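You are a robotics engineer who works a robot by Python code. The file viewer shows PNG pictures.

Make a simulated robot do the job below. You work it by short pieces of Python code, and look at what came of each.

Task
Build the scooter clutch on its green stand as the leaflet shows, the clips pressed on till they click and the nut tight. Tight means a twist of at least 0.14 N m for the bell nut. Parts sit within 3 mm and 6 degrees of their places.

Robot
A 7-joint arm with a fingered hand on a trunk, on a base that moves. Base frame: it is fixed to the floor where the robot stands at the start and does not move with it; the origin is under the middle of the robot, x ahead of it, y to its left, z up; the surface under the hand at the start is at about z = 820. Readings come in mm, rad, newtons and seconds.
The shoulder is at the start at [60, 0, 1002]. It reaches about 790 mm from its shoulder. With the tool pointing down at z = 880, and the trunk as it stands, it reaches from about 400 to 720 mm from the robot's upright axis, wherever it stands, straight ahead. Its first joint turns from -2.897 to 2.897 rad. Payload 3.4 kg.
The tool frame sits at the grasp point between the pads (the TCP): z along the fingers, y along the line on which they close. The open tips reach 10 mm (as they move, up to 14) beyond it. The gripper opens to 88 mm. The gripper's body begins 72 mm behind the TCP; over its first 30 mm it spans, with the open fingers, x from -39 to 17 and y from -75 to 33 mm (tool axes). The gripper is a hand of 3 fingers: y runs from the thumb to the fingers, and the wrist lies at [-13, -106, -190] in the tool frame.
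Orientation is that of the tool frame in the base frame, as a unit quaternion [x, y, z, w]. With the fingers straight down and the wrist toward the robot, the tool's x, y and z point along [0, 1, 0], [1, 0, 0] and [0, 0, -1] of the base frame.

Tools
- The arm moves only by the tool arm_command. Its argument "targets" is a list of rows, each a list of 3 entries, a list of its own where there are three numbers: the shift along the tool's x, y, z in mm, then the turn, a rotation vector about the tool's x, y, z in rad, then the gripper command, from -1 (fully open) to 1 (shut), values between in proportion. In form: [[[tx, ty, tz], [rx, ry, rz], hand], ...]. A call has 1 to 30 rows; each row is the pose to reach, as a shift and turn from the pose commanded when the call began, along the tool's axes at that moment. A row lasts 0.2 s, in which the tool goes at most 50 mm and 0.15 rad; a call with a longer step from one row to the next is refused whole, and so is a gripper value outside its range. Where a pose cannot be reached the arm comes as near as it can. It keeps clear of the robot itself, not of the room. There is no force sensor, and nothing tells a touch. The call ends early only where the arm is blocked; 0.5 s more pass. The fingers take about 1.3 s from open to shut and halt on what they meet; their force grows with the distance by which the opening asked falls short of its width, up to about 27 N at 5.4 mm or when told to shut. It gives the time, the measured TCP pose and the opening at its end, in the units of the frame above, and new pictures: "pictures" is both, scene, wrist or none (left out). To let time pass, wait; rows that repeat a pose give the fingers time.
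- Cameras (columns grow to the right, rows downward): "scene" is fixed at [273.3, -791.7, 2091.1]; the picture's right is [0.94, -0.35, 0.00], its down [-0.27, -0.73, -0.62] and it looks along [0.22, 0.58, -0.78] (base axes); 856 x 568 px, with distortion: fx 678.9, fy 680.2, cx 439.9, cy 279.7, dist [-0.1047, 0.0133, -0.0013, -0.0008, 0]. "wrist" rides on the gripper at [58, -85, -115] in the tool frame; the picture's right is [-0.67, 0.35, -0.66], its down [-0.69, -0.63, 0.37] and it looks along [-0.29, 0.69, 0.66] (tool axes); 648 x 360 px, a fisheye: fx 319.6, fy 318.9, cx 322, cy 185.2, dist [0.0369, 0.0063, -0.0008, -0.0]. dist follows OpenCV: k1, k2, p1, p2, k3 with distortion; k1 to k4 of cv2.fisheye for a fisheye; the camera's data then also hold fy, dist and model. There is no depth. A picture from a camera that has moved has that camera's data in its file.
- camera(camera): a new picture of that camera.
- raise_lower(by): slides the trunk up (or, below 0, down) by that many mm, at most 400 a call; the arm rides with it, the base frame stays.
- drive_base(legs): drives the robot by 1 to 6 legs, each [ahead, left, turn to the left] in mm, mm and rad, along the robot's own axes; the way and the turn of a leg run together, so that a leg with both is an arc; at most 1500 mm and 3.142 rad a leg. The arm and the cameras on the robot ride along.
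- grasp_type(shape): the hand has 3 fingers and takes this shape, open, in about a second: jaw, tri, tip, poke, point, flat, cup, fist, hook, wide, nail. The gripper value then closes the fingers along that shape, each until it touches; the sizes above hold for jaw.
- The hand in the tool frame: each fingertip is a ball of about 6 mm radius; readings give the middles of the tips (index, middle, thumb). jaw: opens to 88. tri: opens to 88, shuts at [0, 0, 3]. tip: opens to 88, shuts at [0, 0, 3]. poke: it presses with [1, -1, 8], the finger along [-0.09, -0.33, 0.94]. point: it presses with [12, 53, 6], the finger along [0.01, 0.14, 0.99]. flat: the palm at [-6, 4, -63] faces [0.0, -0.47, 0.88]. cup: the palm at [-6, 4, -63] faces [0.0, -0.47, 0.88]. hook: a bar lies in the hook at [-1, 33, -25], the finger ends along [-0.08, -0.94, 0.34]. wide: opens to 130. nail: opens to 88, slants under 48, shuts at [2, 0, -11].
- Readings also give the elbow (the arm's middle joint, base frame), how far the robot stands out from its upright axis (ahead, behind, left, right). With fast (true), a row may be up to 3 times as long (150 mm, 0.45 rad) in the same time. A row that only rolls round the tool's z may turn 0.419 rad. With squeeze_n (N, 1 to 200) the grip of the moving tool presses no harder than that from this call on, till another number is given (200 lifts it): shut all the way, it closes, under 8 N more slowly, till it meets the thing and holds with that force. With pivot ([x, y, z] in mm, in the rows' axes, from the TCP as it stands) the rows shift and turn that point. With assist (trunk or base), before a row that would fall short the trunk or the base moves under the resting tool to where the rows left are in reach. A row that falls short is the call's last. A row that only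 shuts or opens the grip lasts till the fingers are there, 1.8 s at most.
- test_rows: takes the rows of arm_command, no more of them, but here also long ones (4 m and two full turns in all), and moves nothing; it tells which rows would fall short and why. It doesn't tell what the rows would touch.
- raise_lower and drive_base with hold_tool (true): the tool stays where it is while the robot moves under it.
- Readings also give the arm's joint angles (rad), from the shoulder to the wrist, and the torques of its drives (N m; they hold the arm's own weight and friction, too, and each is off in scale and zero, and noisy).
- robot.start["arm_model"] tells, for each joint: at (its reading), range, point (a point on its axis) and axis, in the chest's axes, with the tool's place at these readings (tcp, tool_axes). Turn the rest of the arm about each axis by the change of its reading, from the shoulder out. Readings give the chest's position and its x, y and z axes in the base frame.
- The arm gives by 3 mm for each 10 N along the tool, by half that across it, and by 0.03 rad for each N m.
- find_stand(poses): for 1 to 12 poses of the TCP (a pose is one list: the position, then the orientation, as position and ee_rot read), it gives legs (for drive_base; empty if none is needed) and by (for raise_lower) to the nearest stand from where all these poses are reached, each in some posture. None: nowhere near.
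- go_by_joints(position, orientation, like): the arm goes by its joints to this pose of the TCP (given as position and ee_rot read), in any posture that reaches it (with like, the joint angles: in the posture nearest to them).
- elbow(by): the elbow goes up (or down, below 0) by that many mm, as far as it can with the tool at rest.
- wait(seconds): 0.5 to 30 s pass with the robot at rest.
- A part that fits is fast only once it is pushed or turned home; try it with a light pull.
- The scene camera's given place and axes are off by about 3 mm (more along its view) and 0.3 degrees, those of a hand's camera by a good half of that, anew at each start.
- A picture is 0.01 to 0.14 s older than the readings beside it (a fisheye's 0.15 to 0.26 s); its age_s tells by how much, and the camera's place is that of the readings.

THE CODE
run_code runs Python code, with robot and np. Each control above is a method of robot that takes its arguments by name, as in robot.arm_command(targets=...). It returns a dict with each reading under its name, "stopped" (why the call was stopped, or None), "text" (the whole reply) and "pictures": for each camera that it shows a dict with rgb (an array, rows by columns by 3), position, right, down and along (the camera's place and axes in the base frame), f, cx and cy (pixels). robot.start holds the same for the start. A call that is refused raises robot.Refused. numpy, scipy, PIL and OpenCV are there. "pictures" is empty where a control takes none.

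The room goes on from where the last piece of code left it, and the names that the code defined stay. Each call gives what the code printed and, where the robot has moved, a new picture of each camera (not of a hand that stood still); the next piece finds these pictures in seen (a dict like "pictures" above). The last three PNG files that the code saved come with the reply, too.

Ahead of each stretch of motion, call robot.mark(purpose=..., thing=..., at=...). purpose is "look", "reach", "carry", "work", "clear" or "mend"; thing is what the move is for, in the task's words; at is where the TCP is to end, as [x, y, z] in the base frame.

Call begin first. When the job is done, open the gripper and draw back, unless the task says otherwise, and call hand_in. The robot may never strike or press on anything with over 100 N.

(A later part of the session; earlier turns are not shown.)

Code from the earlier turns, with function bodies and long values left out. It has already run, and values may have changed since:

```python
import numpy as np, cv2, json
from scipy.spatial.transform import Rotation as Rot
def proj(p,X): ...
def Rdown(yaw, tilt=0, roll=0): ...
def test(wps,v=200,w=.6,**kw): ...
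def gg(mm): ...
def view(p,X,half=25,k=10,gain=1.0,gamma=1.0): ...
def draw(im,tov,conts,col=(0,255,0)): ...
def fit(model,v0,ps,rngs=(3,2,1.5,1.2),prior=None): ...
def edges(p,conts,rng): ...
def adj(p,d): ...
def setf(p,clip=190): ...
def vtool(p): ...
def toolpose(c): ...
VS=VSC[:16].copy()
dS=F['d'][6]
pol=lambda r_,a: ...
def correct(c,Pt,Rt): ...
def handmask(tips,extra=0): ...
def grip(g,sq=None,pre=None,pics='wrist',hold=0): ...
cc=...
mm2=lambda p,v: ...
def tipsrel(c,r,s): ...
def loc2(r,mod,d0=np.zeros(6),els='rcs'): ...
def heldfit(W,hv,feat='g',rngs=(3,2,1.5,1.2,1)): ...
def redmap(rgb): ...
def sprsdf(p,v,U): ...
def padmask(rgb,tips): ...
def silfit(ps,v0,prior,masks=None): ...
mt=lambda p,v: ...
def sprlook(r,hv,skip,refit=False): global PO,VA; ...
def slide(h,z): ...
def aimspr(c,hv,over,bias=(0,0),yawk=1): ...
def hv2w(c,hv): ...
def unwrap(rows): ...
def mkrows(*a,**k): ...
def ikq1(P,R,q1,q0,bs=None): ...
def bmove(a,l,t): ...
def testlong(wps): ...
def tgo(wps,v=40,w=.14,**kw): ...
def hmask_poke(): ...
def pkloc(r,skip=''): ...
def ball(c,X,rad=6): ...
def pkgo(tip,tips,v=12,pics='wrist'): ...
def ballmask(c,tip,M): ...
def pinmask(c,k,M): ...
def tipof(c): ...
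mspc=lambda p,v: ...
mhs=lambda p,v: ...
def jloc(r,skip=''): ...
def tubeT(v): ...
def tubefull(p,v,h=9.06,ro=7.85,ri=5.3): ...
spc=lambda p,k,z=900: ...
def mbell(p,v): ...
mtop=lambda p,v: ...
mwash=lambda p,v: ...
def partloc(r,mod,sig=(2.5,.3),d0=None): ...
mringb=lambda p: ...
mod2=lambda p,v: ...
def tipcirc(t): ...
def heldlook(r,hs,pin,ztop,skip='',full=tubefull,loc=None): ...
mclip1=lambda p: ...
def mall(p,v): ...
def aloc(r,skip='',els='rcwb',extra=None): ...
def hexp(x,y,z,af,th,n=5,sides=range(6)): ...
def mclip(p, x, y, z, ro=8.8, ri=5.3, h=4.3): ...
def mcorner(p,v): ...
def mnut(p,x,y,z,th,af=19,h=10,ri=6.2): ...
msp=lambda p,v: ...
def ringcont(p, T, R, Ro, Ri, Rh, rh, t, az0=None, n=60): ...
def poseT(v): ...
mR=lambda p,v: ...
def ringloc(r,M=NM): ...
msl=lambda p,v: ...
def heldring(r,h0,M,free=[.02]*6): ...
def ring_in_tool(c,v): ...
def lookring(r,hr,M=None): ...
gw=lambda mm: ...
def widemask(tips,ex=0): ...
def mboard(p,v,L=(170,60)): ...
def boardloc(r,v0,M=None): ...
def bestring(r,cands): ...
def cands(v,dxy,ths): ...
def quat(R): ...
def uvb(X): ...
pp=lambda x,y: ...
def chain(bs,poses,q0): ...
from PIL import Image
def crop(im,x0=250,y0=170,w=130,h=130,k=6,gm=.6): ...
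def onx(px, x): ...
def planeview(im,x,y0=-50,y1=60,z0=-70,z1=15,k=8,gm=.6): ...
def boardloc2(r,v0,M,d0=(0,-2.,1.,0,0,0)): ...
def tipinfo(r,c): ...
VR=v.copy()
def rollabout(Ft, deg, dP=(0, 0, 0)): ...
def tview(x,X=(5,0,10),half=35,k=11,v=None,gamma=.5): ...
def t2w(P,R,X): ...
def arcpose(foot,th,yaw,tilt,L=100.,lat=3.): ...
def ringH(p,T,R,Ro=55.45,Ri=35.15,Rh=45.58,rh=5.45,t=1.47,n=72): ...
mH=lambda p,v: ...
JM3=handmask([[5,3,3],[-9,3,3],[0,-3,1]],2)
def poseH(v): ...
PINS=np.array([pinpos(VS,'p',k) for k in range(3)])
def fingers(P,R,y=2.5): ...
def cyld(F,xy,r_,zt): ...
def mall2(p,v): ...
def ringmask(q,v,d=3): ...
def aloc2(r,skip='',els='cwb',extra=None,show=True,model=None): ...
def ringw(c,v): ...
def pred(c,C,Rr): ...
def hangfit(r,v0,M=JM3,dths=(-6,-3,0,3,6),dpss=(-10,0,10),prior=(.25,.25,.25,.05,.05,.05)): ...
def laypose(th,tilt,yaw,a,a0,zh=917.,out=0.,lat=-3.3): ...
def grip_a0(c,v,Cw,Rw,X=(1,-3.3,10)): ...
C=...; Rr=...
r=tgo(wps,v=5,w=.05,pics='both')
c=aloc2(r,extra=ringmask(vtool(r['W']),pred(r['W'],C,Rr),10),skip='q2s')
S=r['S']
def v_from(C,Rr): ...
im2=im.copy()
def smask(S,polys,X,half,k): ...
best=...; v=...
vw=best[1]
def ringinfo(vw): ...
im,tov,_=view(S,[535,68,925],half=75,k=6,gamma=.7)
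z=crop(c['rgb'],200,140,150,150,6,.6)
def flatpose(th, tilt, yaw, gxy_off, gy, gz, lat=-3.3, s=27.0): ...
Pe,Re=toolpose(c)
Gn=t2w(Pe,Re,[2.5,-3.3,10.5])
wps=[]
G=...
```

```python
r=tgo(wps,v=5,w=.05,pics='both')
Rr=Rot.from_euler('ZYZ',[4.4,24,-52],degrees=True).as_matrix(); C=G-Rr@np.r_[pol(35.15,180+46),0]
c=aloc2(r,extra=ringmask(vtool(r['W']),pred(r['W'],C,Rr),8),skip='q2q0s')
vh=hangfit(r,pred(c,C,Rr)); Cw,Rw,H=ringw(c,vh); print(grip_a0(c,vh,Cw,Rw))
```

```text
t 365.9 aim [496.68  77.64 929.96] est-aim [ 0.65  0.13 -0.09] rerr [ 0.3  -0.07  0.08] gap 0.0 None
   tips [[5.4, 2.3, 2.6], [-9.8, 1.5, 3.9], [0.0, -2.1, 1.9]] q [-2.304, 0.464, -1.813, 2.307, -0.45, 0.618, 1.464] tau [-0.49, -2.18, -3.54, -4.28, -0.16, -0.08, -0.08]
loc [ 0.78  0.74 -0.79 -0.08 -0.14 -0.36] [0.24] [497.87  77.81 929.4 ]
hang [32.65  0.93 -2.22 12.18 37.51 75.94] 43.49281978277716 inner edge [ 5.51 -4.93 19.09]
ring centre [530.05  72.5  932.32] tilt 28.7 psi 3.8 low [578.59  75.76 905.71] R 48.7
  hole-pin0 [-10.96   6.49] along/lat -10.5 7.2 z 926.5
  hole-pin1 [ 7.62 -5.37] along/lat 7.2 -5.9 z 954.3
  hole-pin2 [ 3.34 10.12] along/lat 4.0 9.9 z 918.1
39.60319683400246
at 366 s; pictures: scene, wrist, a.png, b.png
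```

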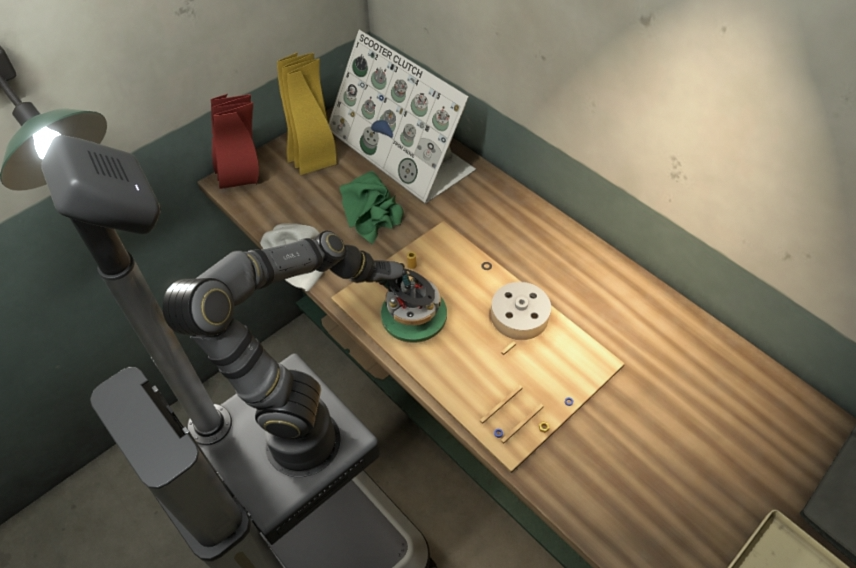

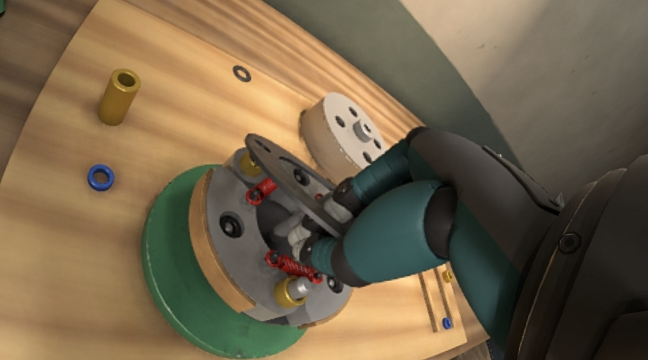

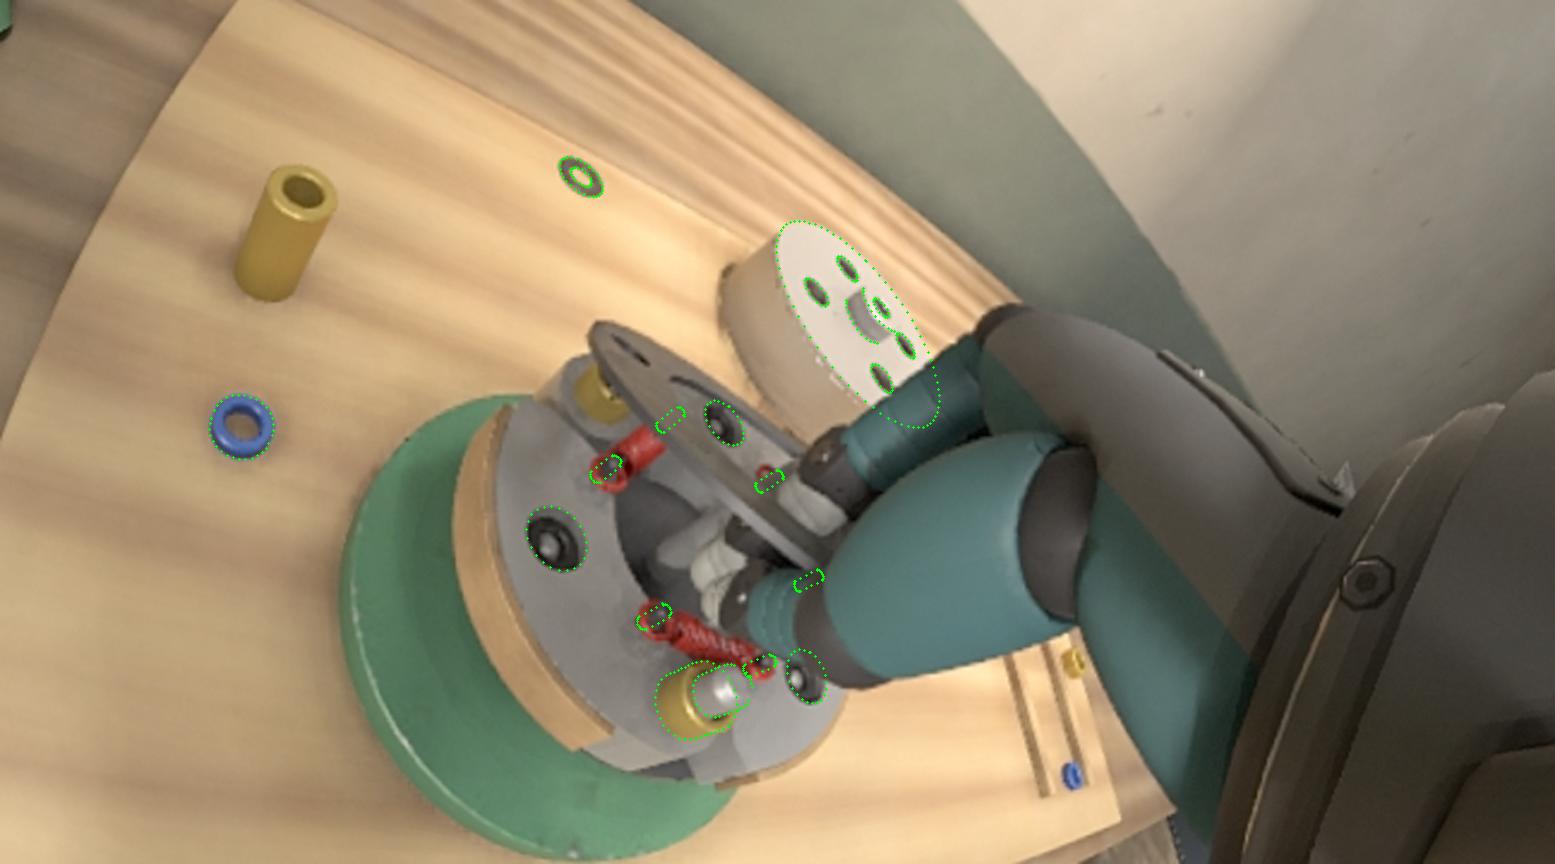

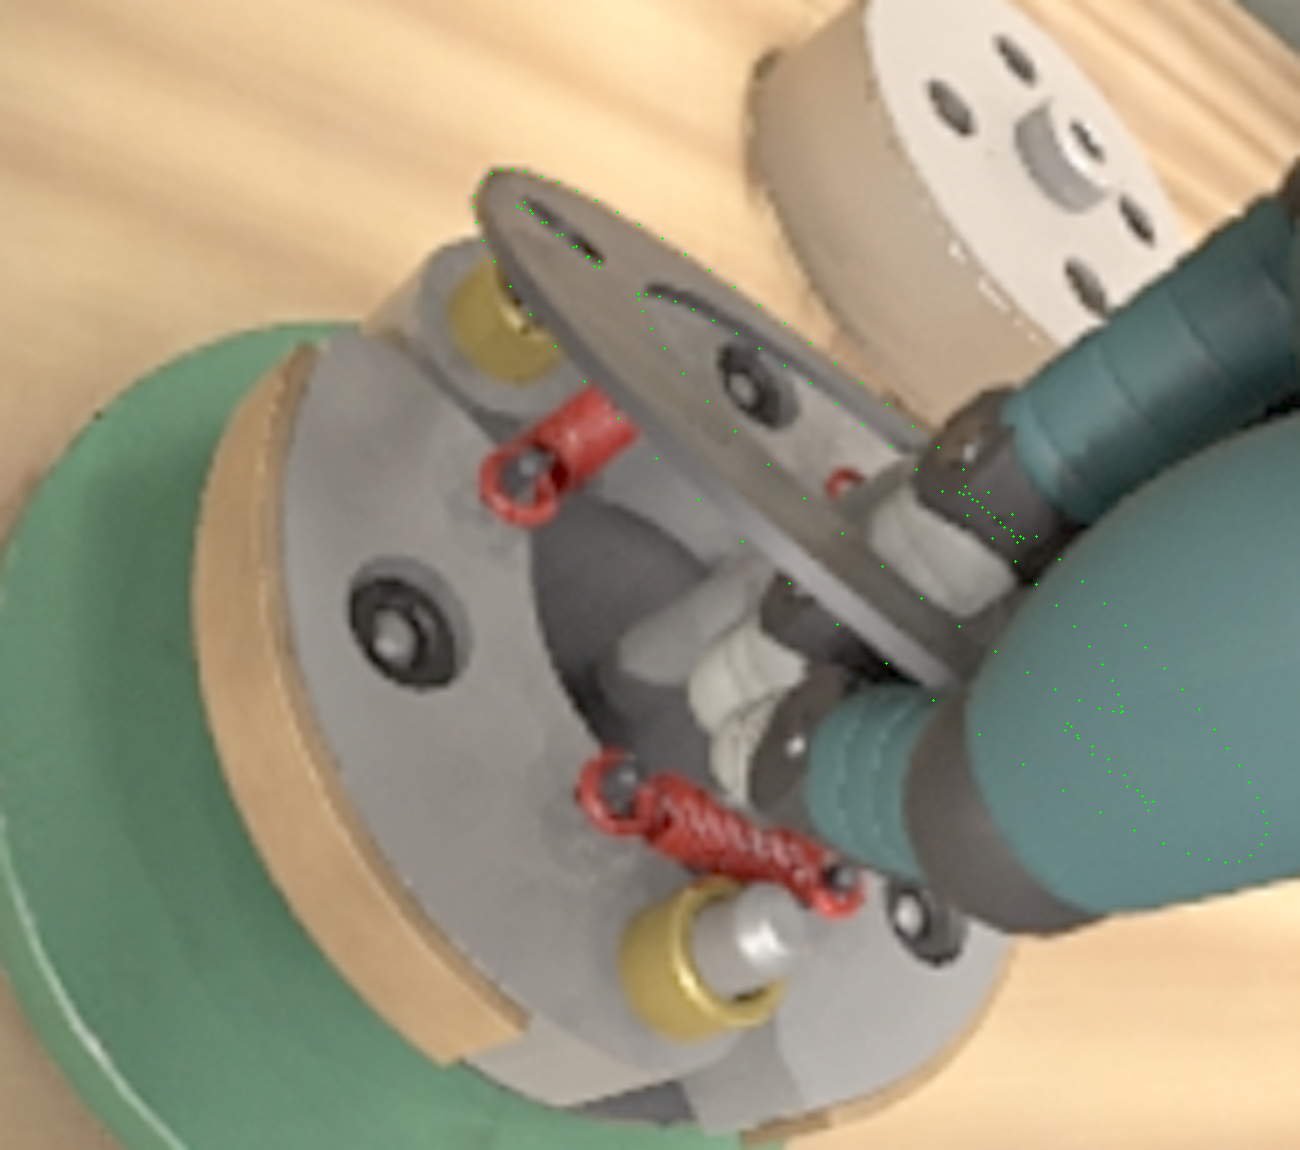

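```python
Rt=Rdown(-11,4); Pt=np.r_[VS[:2]+pol(43.5,169),926.5]+2.3*Rt[:,0]
print(Pt)
Pe,Re=toolpose(c)
Pm=Pe+(Pt-Pe)*.45; Pm[2]=928.5
wps=[(*correct(c,Pm,Rdown(-11,6.5)),gg(4.5)),(*correct(c,Pt,Rt),gg(12))]
r=tgo(wps,v=2.5,w=.03,pics='both')
Rr=Rot.from_euler('ZYZ',[4.4,14,-50],degrees=True).as_matrix(); C=np.r_[VS[:2]+[0,3],924.5]
c=aloc2(r,extra=ringmask(vtool(r['W']),pred(r['W'],C,Rr),8),skip='q2q0s')
vh=hangfit(r,pred(c,C,Rr),M=handmask(r['fingertips'],2),dpss=(-20,0,20)); Cw,Rw,H=ringw(c,vh)
```

```text
[488.13  79.33 926.5 ]
t 367.5 aim [487.2   79.21 927.02] est-aim [-0.06 -0.46 -0.58] rerr [ 0.29 -0.27 -0.18] gap 11.2 None
   tips [[5.1, 12.2, 4.0], [-8.4, 12.4, 3.1], [-0.2, -13.6, 2.5]] q [-2.351, 0.377, -1.852, 2.288, -0.443, 0.674, 1.435] tau [-0.62, -0.84, -3.21, -4.3, -0.33, -0.15, -0.02]
loc [ 1.24  1.33 -0.67  0.02 -0.08 -0.22] [0.23] [488.24  79.8  925.86]
hang [42.    4.75 -3.27 12.64 17.65 75.95] 52.221336357014934 inner edge [ 9.45 -2.55  7.34]
ring centre [530.5   76.42 925.61] tilt 13.6 psi 4.6 low [584.21  80.73 912.54] R 55.1
  hole-pin0 [-10.07  10.64] along/lat -9.2 11.4 z 923.2
  hole-pin1 [ 3.9  -2.38] along/lat 3.7 -2.7 z 936.8
  hole-pin2 [ 6.99 14.72] along/lat 8.1 14.1 z 919.0
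at 367 s; pictures: scene, wrist, a.png, b.png
```

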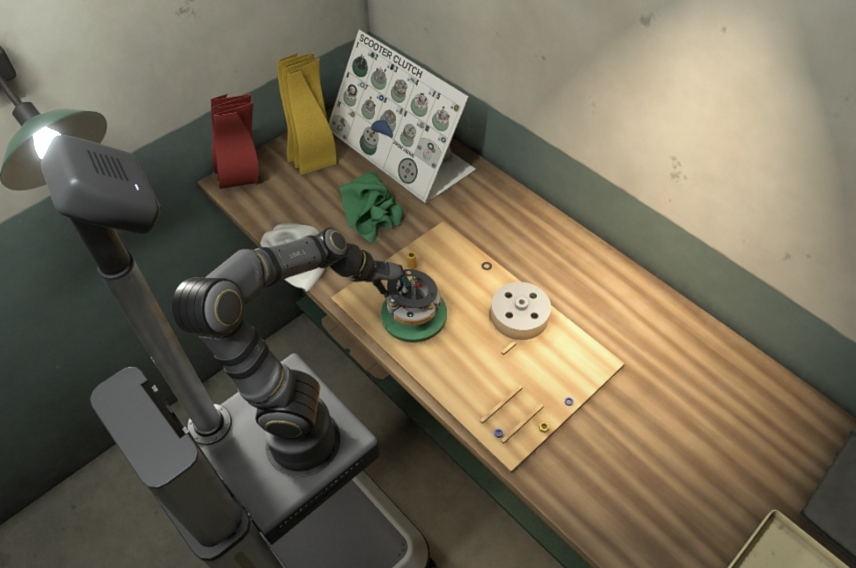

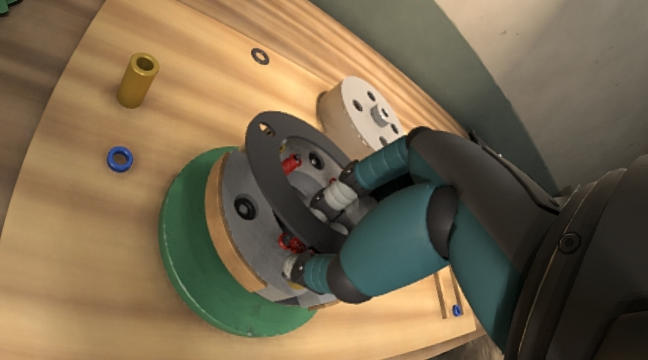

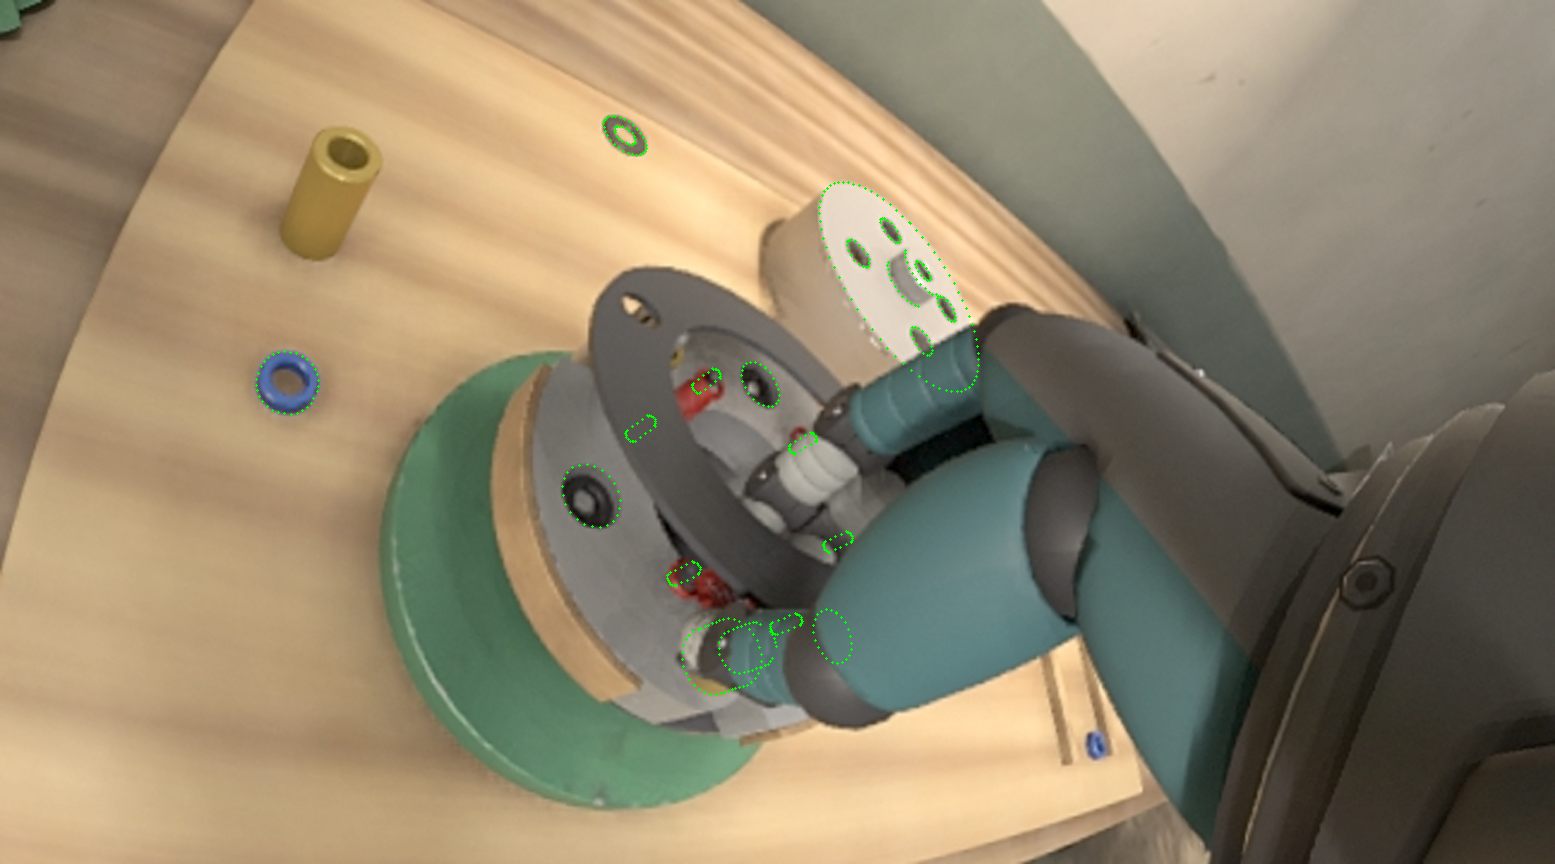

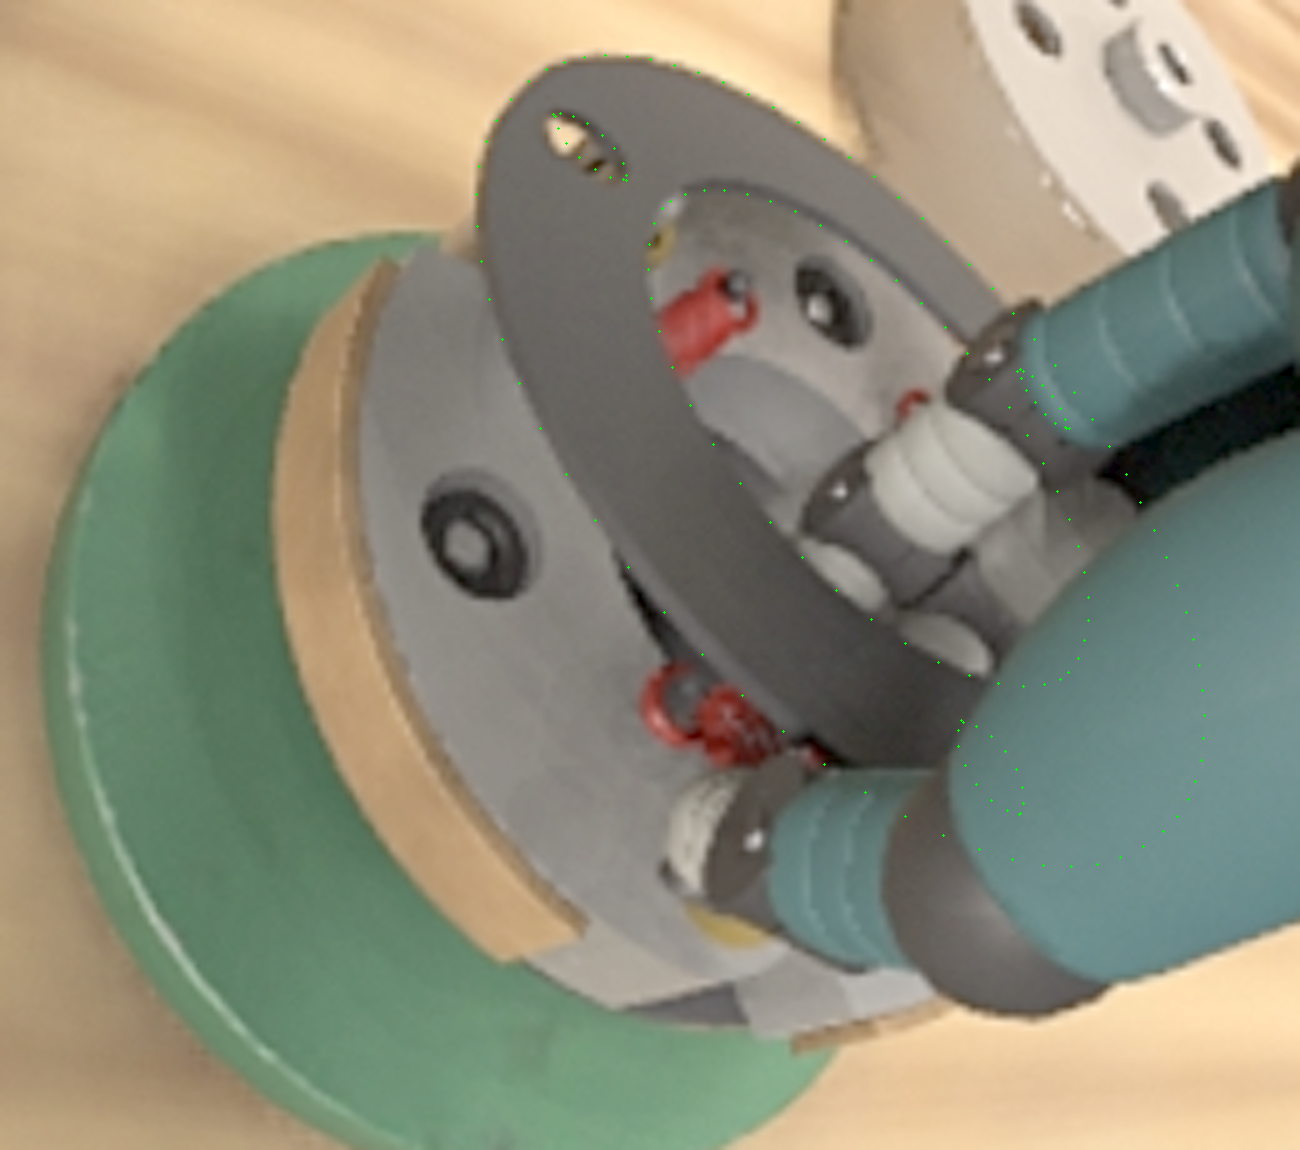

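```python
Rt=Rdown(-13,1); Pt=np.array([485.2,77.0,922.0])
Pe,Re=toolpose(c)
Pm=Pe+(Pt-Pe)*.5; Pm[2]=924.8
wps=[(*correct(c,Pm,Rdown(-12,2.5)),gg(17)),(*correct(c,Pt,Rt),gg(23))]
r=tgo(wps,v=1.5,w=.02,pics='both'); ref=r
Rr=Rot.from_euler('ZYZ',[4.4,1,-44.5],degrees=True).as_matrix(); C=np.r_[530,73.4,918.1]
c=aloc2(r,extra=ringmask(vtool(r['W']),pred(r['W'],C,Rr),8),skip='q2q0q1s')
hr=ring_in_tool(c,np.r_[C,79.9,0,0]); q,hv=lookring(r,hr,handmask(r['fingertips'],2))
def ringw2(c,hv):
    Pe,Re=toolpose(c); T,R=poseT(hv); M=Re@Rdown(0).T
    Cw=Pe+M@np.array(hv[:3]); Rw=M@R; H=np.array([Cw+Rw@np.r_[pol(45.58,120*k),0] for k in range(3)])
    n=Rw[:,2]; ang=(np.degrees(np.arctan2(Rw[1,0],Rw[0,0]))-64.4+60)%120-60
    print('centre-VS',Cw[:2]-VS[:2],'z %.1f'%Cw[2],'tilt %.1f toward %.0f'%(np.degrees(np.arccos(n[2])),np.degrees(np.arctan2(n[1],n[0]))),'spin err %.1f'%ang)
    for h in H:
        k=np.linalg.norm(PINS-h[:2],axis=1).argmin(); print('  hole-pin%d'%k,h[:2]-PINS[k],'z %.1f'%h[2])
    z=crop(c['rgb'],150,90,260,230,5,.6); q=vtool(c); draw(z,lambda X:(proj(q,X)+.5-[150,90])*5-.5,mR(q,hv)); Image.fromarray(z).save('b.png')
    return Cw,ang
Cw,ang=ringw2(c,hv)
```

```text
t 369.3 aim [484.13  76.23 922.93] est-aim [ 0.36 -0.44 -0.14] rerr [-0.17  0.1   0.32] gap 21.3 None
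   tips [[4.7, 16.7, 4.2], [-8.7, 18.0, 3.9], [-0.2, -18.6, 2.6]] q [-2.327, 0.326, -1.841, 2.267, -0.424, 0.712, 1.417] tau [-0.63, 0.22, -2.53, -4.5, -0.22, -0.25, 0.01]
loc [ 1.74  1.59 -1.    0.06 -0.03 -0.21] [0.26] [486.02  77.23 921.74]
ring [40.68  5.11 -0.64 95.22  0.16  1.04] 42.46328133355099 far/near [[96.1, 5.1, -1.6], [-14.7, 5.1, 0.4]]
centre-VS [-3.56  4.56] z 921.6 tilt 0.4 toward -6 spin err 18.2
  hole-pin0 [-17.56   8.27] z 921.6
  hole-pin1 [ 0.22 -9.42] z 921.8
  hole-pin2 [ 6.65 14.82] z 921.3
at 369 s; pictures: scene, wrist, a.png, b.png
```

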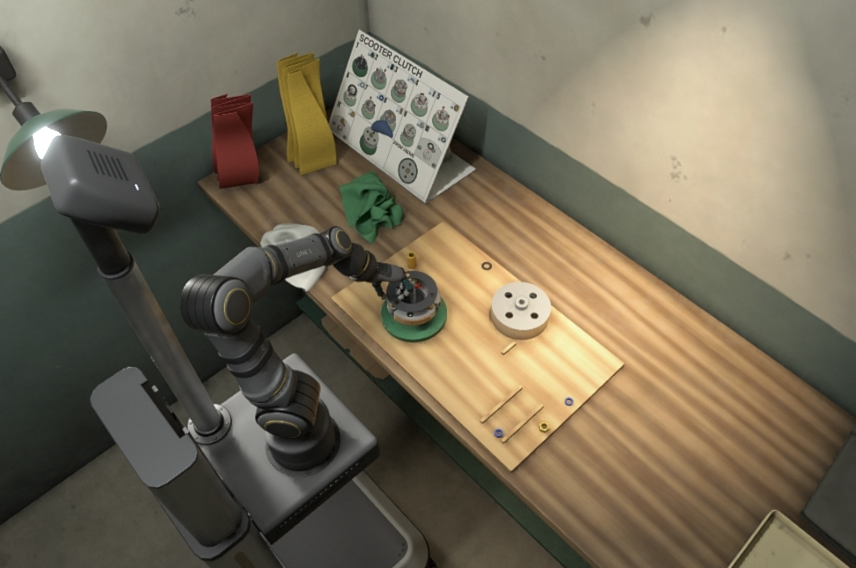

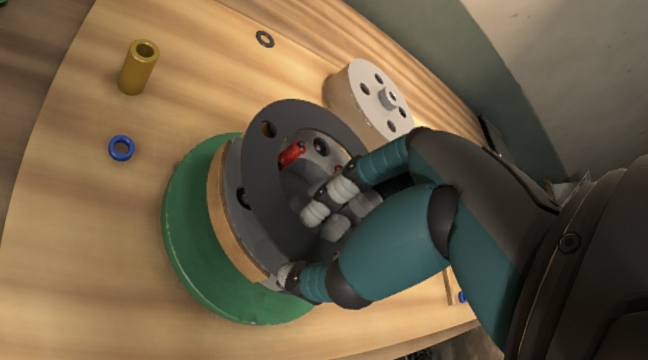

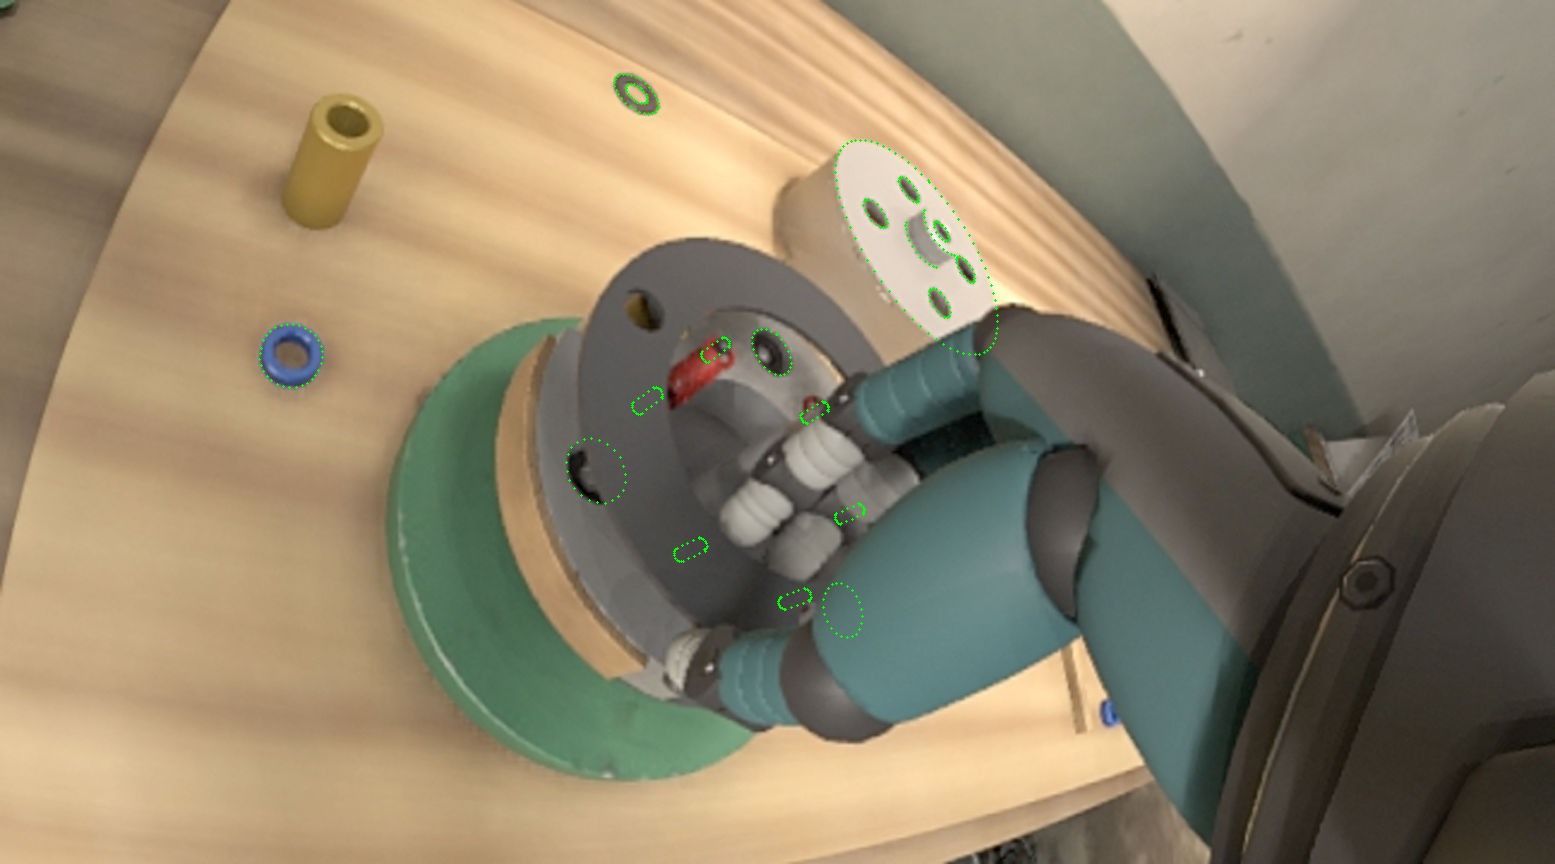

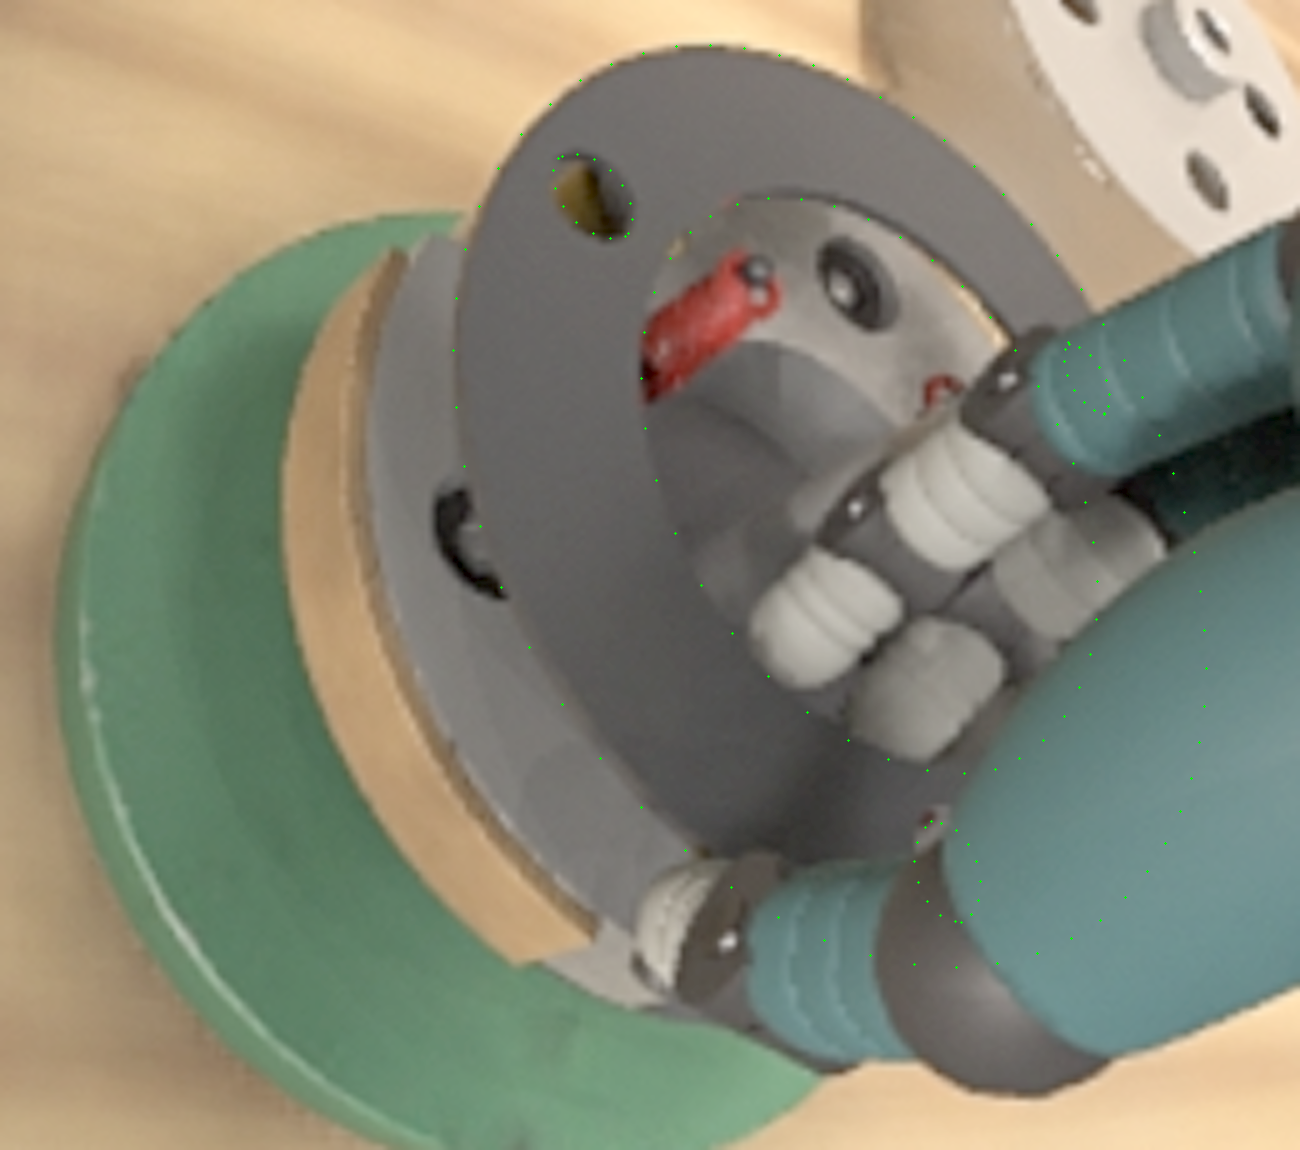

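```python
def flatfit(r,c,v0,z=918.1,free=(0,1,3),M=None):
    c=dict(c); c['mask']=handmask(r['fingertips'],3) if M is None else M; best=None
    pr=[50.]*11
    for j in free: pr[j]=.02
    for dx,dy,da in((0,0,0),(2,-2,0),(-2,2,0),(2,2,0),(-2,-2,0),(0,0,4),(0,0,-4)):
        v=np.r_[v0[0]+dx,v0[1]+dy,z,v0[3]+da,v0[4:6],VR[6:]]
        v,e=fit(mR,v,[c],rngs=(5,4,3,2,1.5,1.2),prior=pr)
        E,N,Wt=edges(c,mR(c,v),1.5); res=((proj(c,np.vstack(mR(c,v)))-E)*N).sum(1); sc=(Wt*(abs(res)<.5)).sum()
        if best is None or sc>best[0]: best=(sc,v)
    v=best[1]; T,Rw=poseT(v); H=T([np.r_[pol(45.58,120*k),0] for k in range(3)])
    print('sc %.1f'%best[0],'centre-VS',v[:2]-VS[:2],'z %.1f'%v[2],'spin err %.1f'%((v[3]-64.4+60)%120-60),'tilt',v[4:6])
    for h in H:
        k=np.linalg.norm(PINS-h[:2],axis=1).argmin(); print('  hole-pin%d'%k,h[:2]-PINS[k],'z %.1f'%h[2])
    print('  in tool',ring_in_tool(c,v))
    zz=crop(c['rgb'],150,90,260,230,5,.6); draw(zz,lambda X:(proj(c,X)+.5-[150,90])*5-.5,mR(c,v)); Image.fromarray(zz).save('b.png')
    return v
for z in(921,919.5,918.1): vr=flatfit(r,c,np.r_[529.5,71.5,z,82,0,0],z)
vr2=flatfit(r,c,vr,918.1,free=(0,1,2,3)); vr=flatfit(r,c,vr)
```

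```text
sc 39.9 centre-VS [-3.07  4.34] z 921.0 spin err 18.2 tilt [0. 0.]
  hole-pin0 [-17.03   8.05] z 921.0
  hole-pin1 [ 0.69 -9.59] z 921.0
  hole-pin2 [ 7.12 14.57] z 921.0
  in tool [41.19  5.01 -1.22 95.17  0.2   0.68]
sc 44.5 centre-VS [-1.34  4.02] z 919.5 spin err 18.8 tilt [-0. -0.]
  hole-pin0 [-15.79   7.8 ] z 919.5
  hole-pin1 [  2.62 -10.38] z 919.5
  hole-pin2 [ 9.15 14.65] z 919.5
  in tool [42.94  5.08 -2.74 95.8   0.2   0.68]
sc 30.9 centre-VS [0.4  3.64] z 918.1 spin err 19.3 tilt [-0. -0.]
  hole-pin0 [-14.5    7.47] z 918.1
  hole-pin1 [  4.54 -11.17] z 918.1
  hole-pin2 [11.16 14.63] z 918.1
  in tool [44.7   5.1  -4.16 96.37  0.2   0.68]
sc 38.6 centre-VS [-3.15  4.36] z 921.1 spin err 18.2 tilt [-0. -0.]
  hole-pin0 [-17.11   8.07] z 921.1
  hole-pin1 [ 0.61 -9.58] z 921.1
  hole-pin2 [ 7.04 14.59] z 921.1
  in tool [41.12  5.01 -1.15 95.17  0.2   0.68]
sc 31.2 centre-VS [0.48 3.63] z 918.1 spin err 19.5 tilt [-0. -0.]
  hole-pin0 [-14.51   7.46] z 918.1
  hole-pin1 [  4.65 -11.27] z 918.1
  hole-pin2 [11.29 14.69] z 918.1
  in tool [44.78  5.1  -4.16 96.48  0.2   0.68]
at 369 s; pictures: b.png
```

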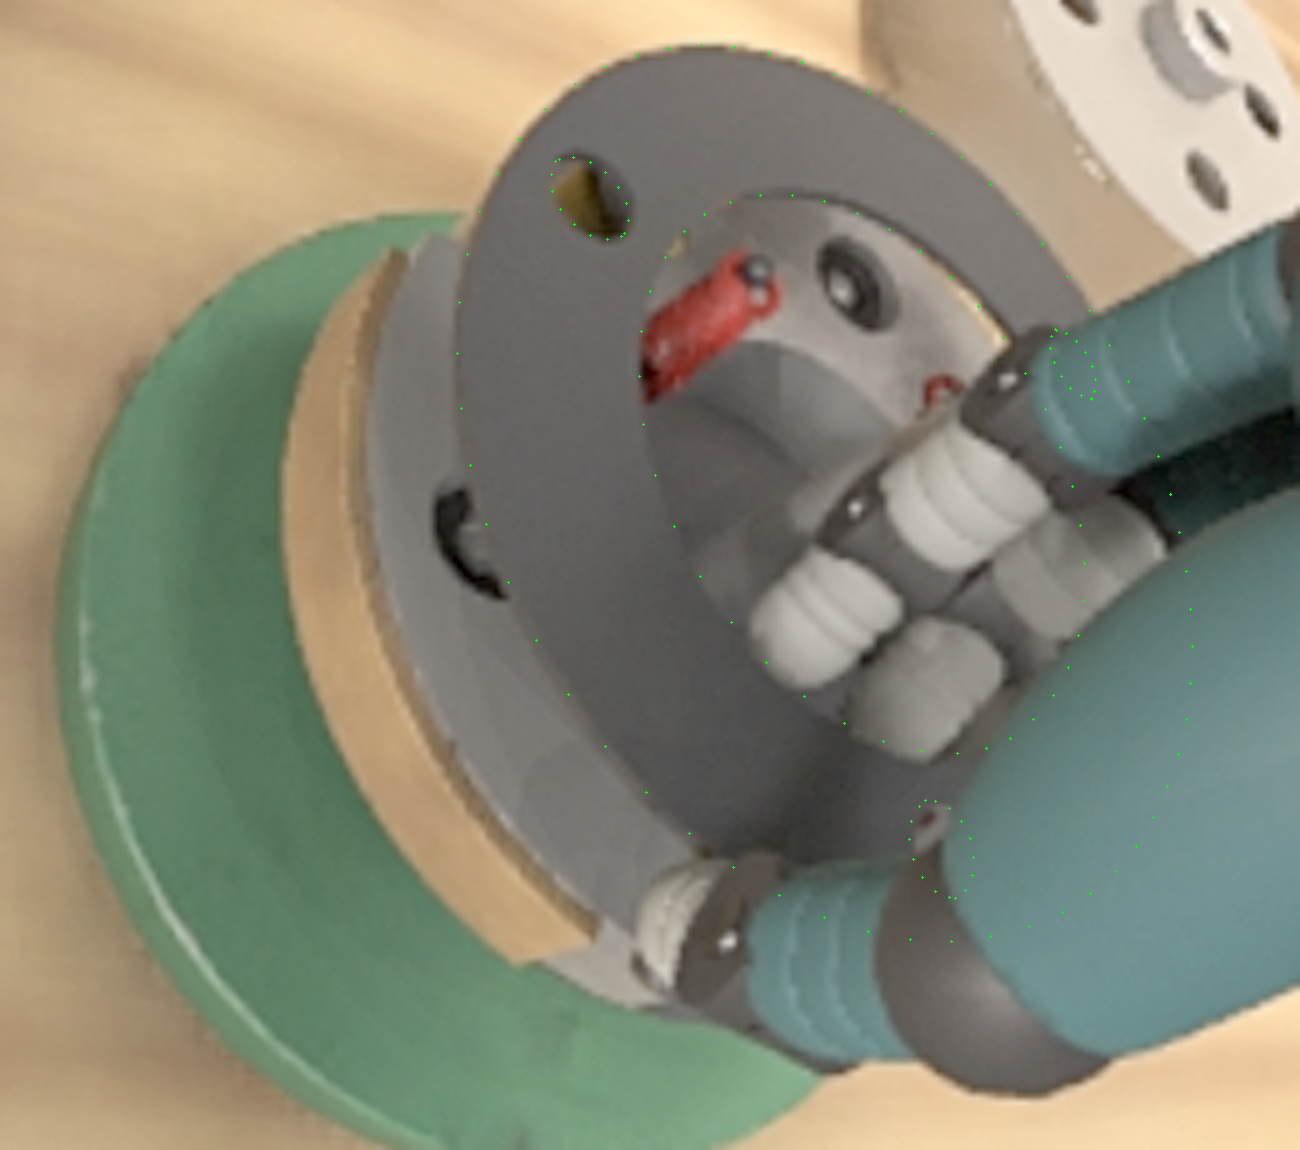

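```python
robot.mark(purpose='work',thing='side plate',at=[486.,82.,922.])
r=grip(1,sq=3,hold=1)
vr[:2]=VS[:2]+[-1.5,-2]; vr[3]-=8
mk=lambda r,vr,d=6: ringmask(r['W'],np.r_[vr[:3],0,0,vr[3]],d)
c=aloc2(r,extra=mk(r,vr),skip='q2q0q1s',show=False)
for z in(920.5,919.5): vr=flatfit(r,c,vr,z)
```

```text
t 370.3 gap 13.7 tips [[5.1, 13.1, 4.1], [-9.0, 15.2, 4.2], [0.5, -16.2, 3.3]] None
loc [ 1.67  1.73 -1.24 -0.01 -0.11 -0.26] [0.25] [485.91  77.75 921.45]
sc 45.4 centre-VS [-3.37  1.08] z 920.5 spin err 13.3 tilt [-0. -0.]
  hole-pin0 [-13.53   4.13] z 920.5
  hole-pin1 [-0.93 -9.25] z 920.5
  hole-pin2 [4.36 8.36] z 920.5
  in tool [41.83  1.22 -1.47 90.26  0.24  0.73]
sc 40.4 centre-VS [-2.27  0.81] z 919.5 spin err 13.3 tilt [-0. -0.]
  hole-pin0 [-12.44   3.86] z 919.5
  hole-pin1 [ 0.18 -9.53] z 919.5
  hole-pin2 [5.47 8.09] z 919.5
  in tool [42.96  1.2  -2.49 90.27  0.24  0.72]
at 370 s; pictures: scene, wrist, b.png
```

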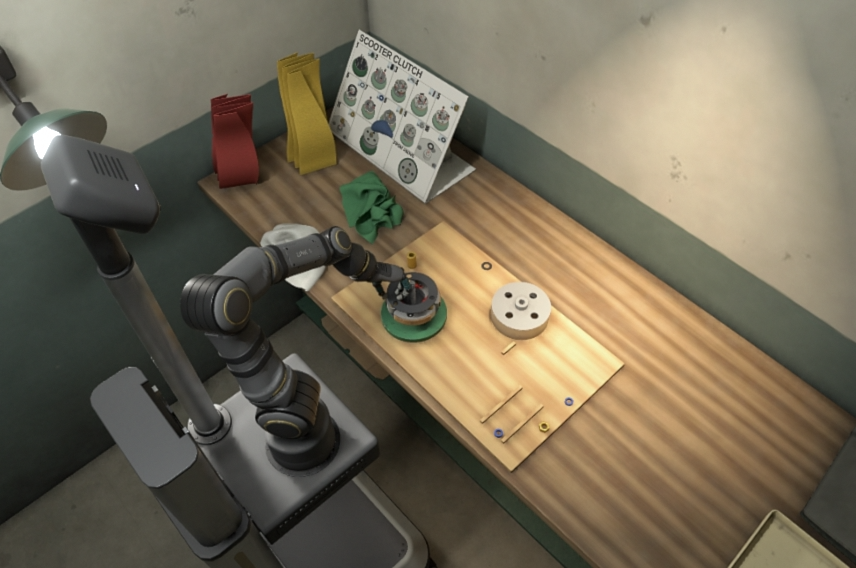

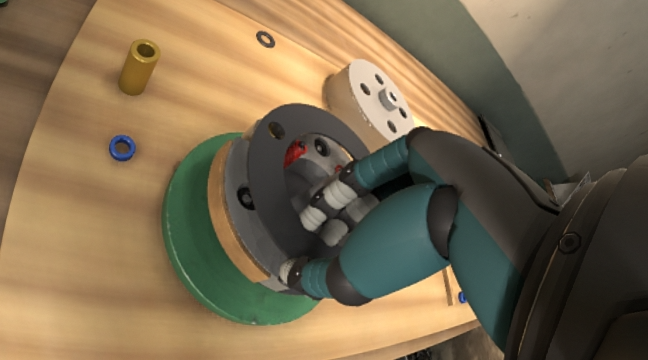

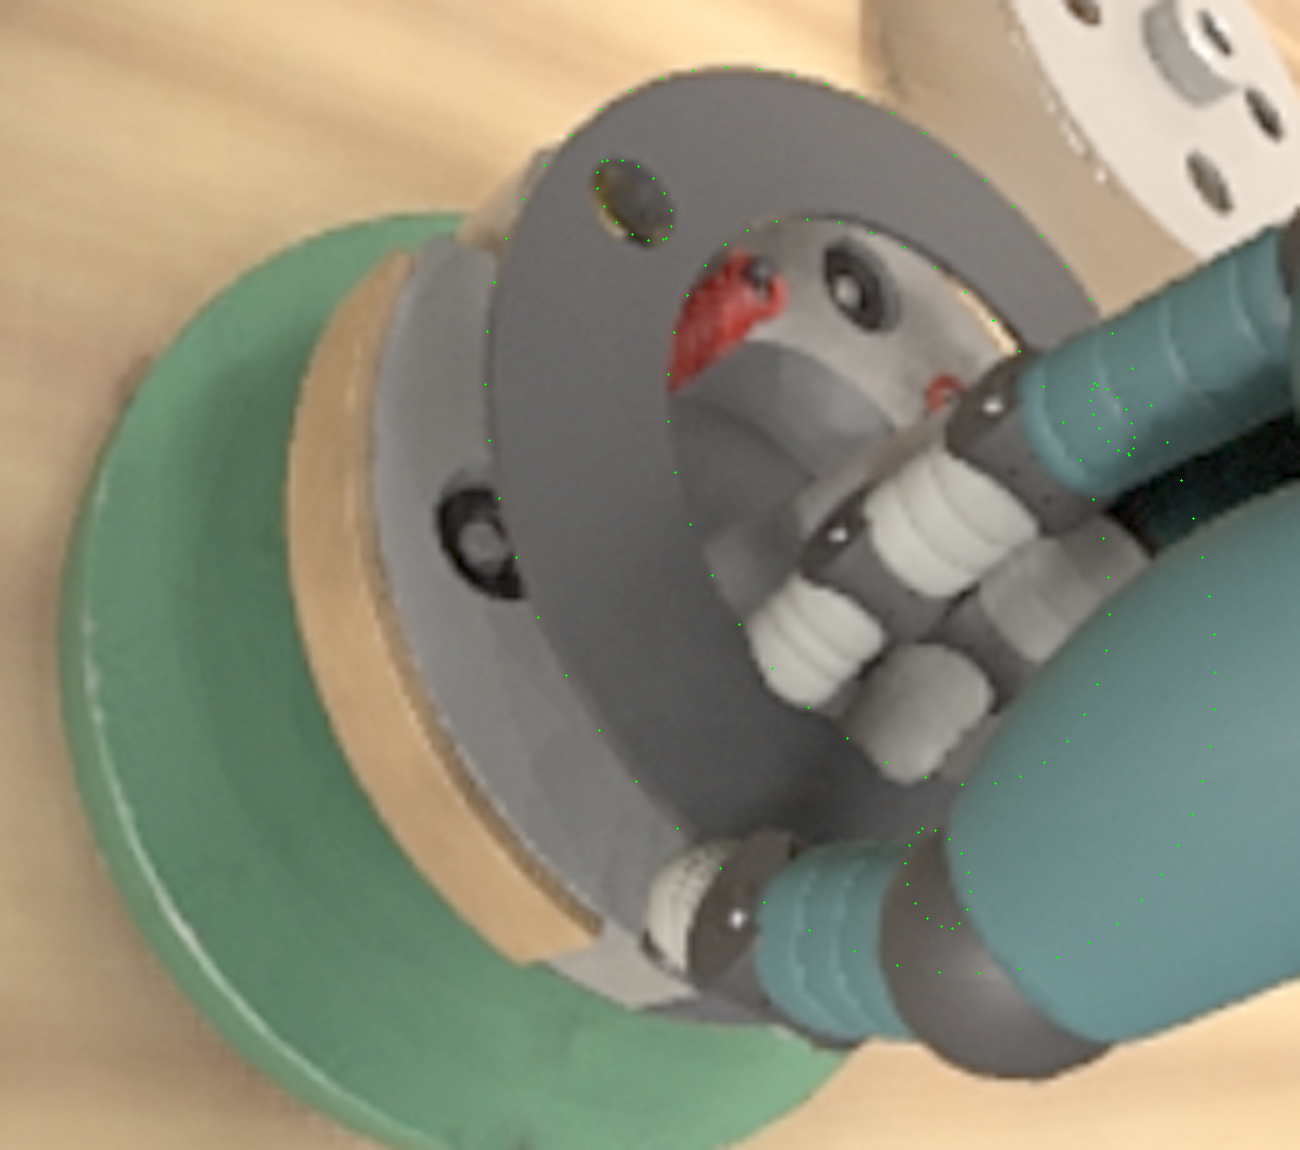

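```python
S=r['S']; setf(S,255)
X0=[530,68,918]
im,tov,_=view(S,X0,half=75,k=6,gamma=.7)
S['mask']=smask(S,[[(0,0),(470,0),(470,330),(440,450),(300,470),(100,470),(0,400)]],X0,75,6)
VRs=VR.copy(); VRs[6:10]*=46/45.58
for dims,nm in((VR[6:],'old'),(VRs[6:],'scaled')):
    v,e=fit(mR,np.r_[vr[:2],918.1,vr[3],0,0,dims],[S],rngs=(2,1.5,1.2),prior=[.02,.02,50,.05]+[50]*7); print(nm,v[:2]-VS[:2],v[3]-64.4,e)
v,e=fit(mR,np.r_[vr[:2],918.1,vr[3],0,0,VR[6:]],[S],rngs=(2,1.5,1.2),prior=[.02,.02,50,.05,50,50,.05,.05,50,50,50]); print(v[:2]-VS[:2],v[6:])
draw(im,tov,mR(S,v)); Image.fromarray(im).save('s.png')
cc=dict(c); cc['mask']=handmask(r['fingertips'],3)
v,e=fit(mR,np.r_[vr[:2],919,vr[3],0,0,VRs[6:]],[cc],rngs=(3,2,1.5,1.2),prior=[.02,.02,.02,.05,.1,.1]+[50]*5); print('wrist scaled free',v[:2]-VS[:2],v[2:6])
v,e=fit(mR,np.r_[vr[:2],918.1,vr[3],0,0,VRs[6:]],[cc],rngs=(3,2,1.5,1.2),prior=[.02,.02,50,.05,50,50,.05,.05,.05,.05,50]); print('wrist z fixed',v[:2]-VS[:2],v[2:])
```

```text
Traceback (most recent call last):
  File "code306", line 1, in <module>
    S=r['S']; setf(S,255)
      ~^^^^^
KeyError: 'S'
at 370 s; pictures: none, as the robot has not moved
```

```python
def scene():
    S=adj(robot.camera(camera='scene')['pictures']['scene'],dS); setf(S,255); return S
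S=scene()
X0=[530,68,918]
im,tov,_=view(S,X0,half=75,k=6,gamma=.7)
S['mask']=smask(S,[[(0,0),(470,0),(470,330),(440,450),(300,470),(100,470),(0,400)]],X0,75,6)
VRs=VR.copy(); VRs[6:10]*=46/45.58
for dims,nm in((VR[6:],'old'),(VRs[6:],'scaled')):
    v,e=fit(mR,np.r_[vr[:2],918.1,vr[3],0,0,dims],[S],rngs=(2,1.5,1.2),prior=[.02,.02,50,.05]+[50]*7); print(nm,v[:2]-VS[:2],v[3]-64.4,e)
v,e=fit(mR,np.r_[vr[:2],918.1,vr[3],0,0,VR[6:]],[S],rngs=(2,1.5,1.2),prior=[.02,.02,50,.05,50,50,.05,.05,50,50,50]); print(v[:2]-VS[:2],v[6:])
draw(im,tov,mR(S,v)); Image.fromarray(im).save('s.png')
cc=dict(c); cc['mask']=handmask(r['fingertips'],3)
v,e=fit(mR,np.r_[vr[:2],919,vr[3],0,0,VRs[6:]],[cc],rngs=(3,2,1.5,1.2),prior=[.02,.02,.02,.05,.1,.1]+[50]*5); print('wrist scaled free',v[:2]-VS[:2],v[2:6])
v,e=fit(mR,np.r_[vr[:2],918.1,vr[3],0,0,VRs[6:]],[cc],rngs=(3,2,1.5,1.2),prior=[.02,.02,50,.05,50,50,.05,.05,.05,.05,50]); print('wrist z fixed',v[:2]-VS[:2],v[2:])
```

```text
old [-1.33  0.62] 15.509421865551246 0.06198306873656781
scaled [-1.54  0.85] 15.80356633896271 0.073989679497776
[-1.37  0.68] [55.54 35.25 45.58  5.45  1.47]
wrist scaled free [-1.81  0.13] [919.06  77.56  -0.25  -0.13]
wrist z fixed [-1.01 -0.75] [918.1   77.93  -0.    -0.    56.64  35.99  46.46   5.94   1.47]
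at 370 s; pictures: s.png
```

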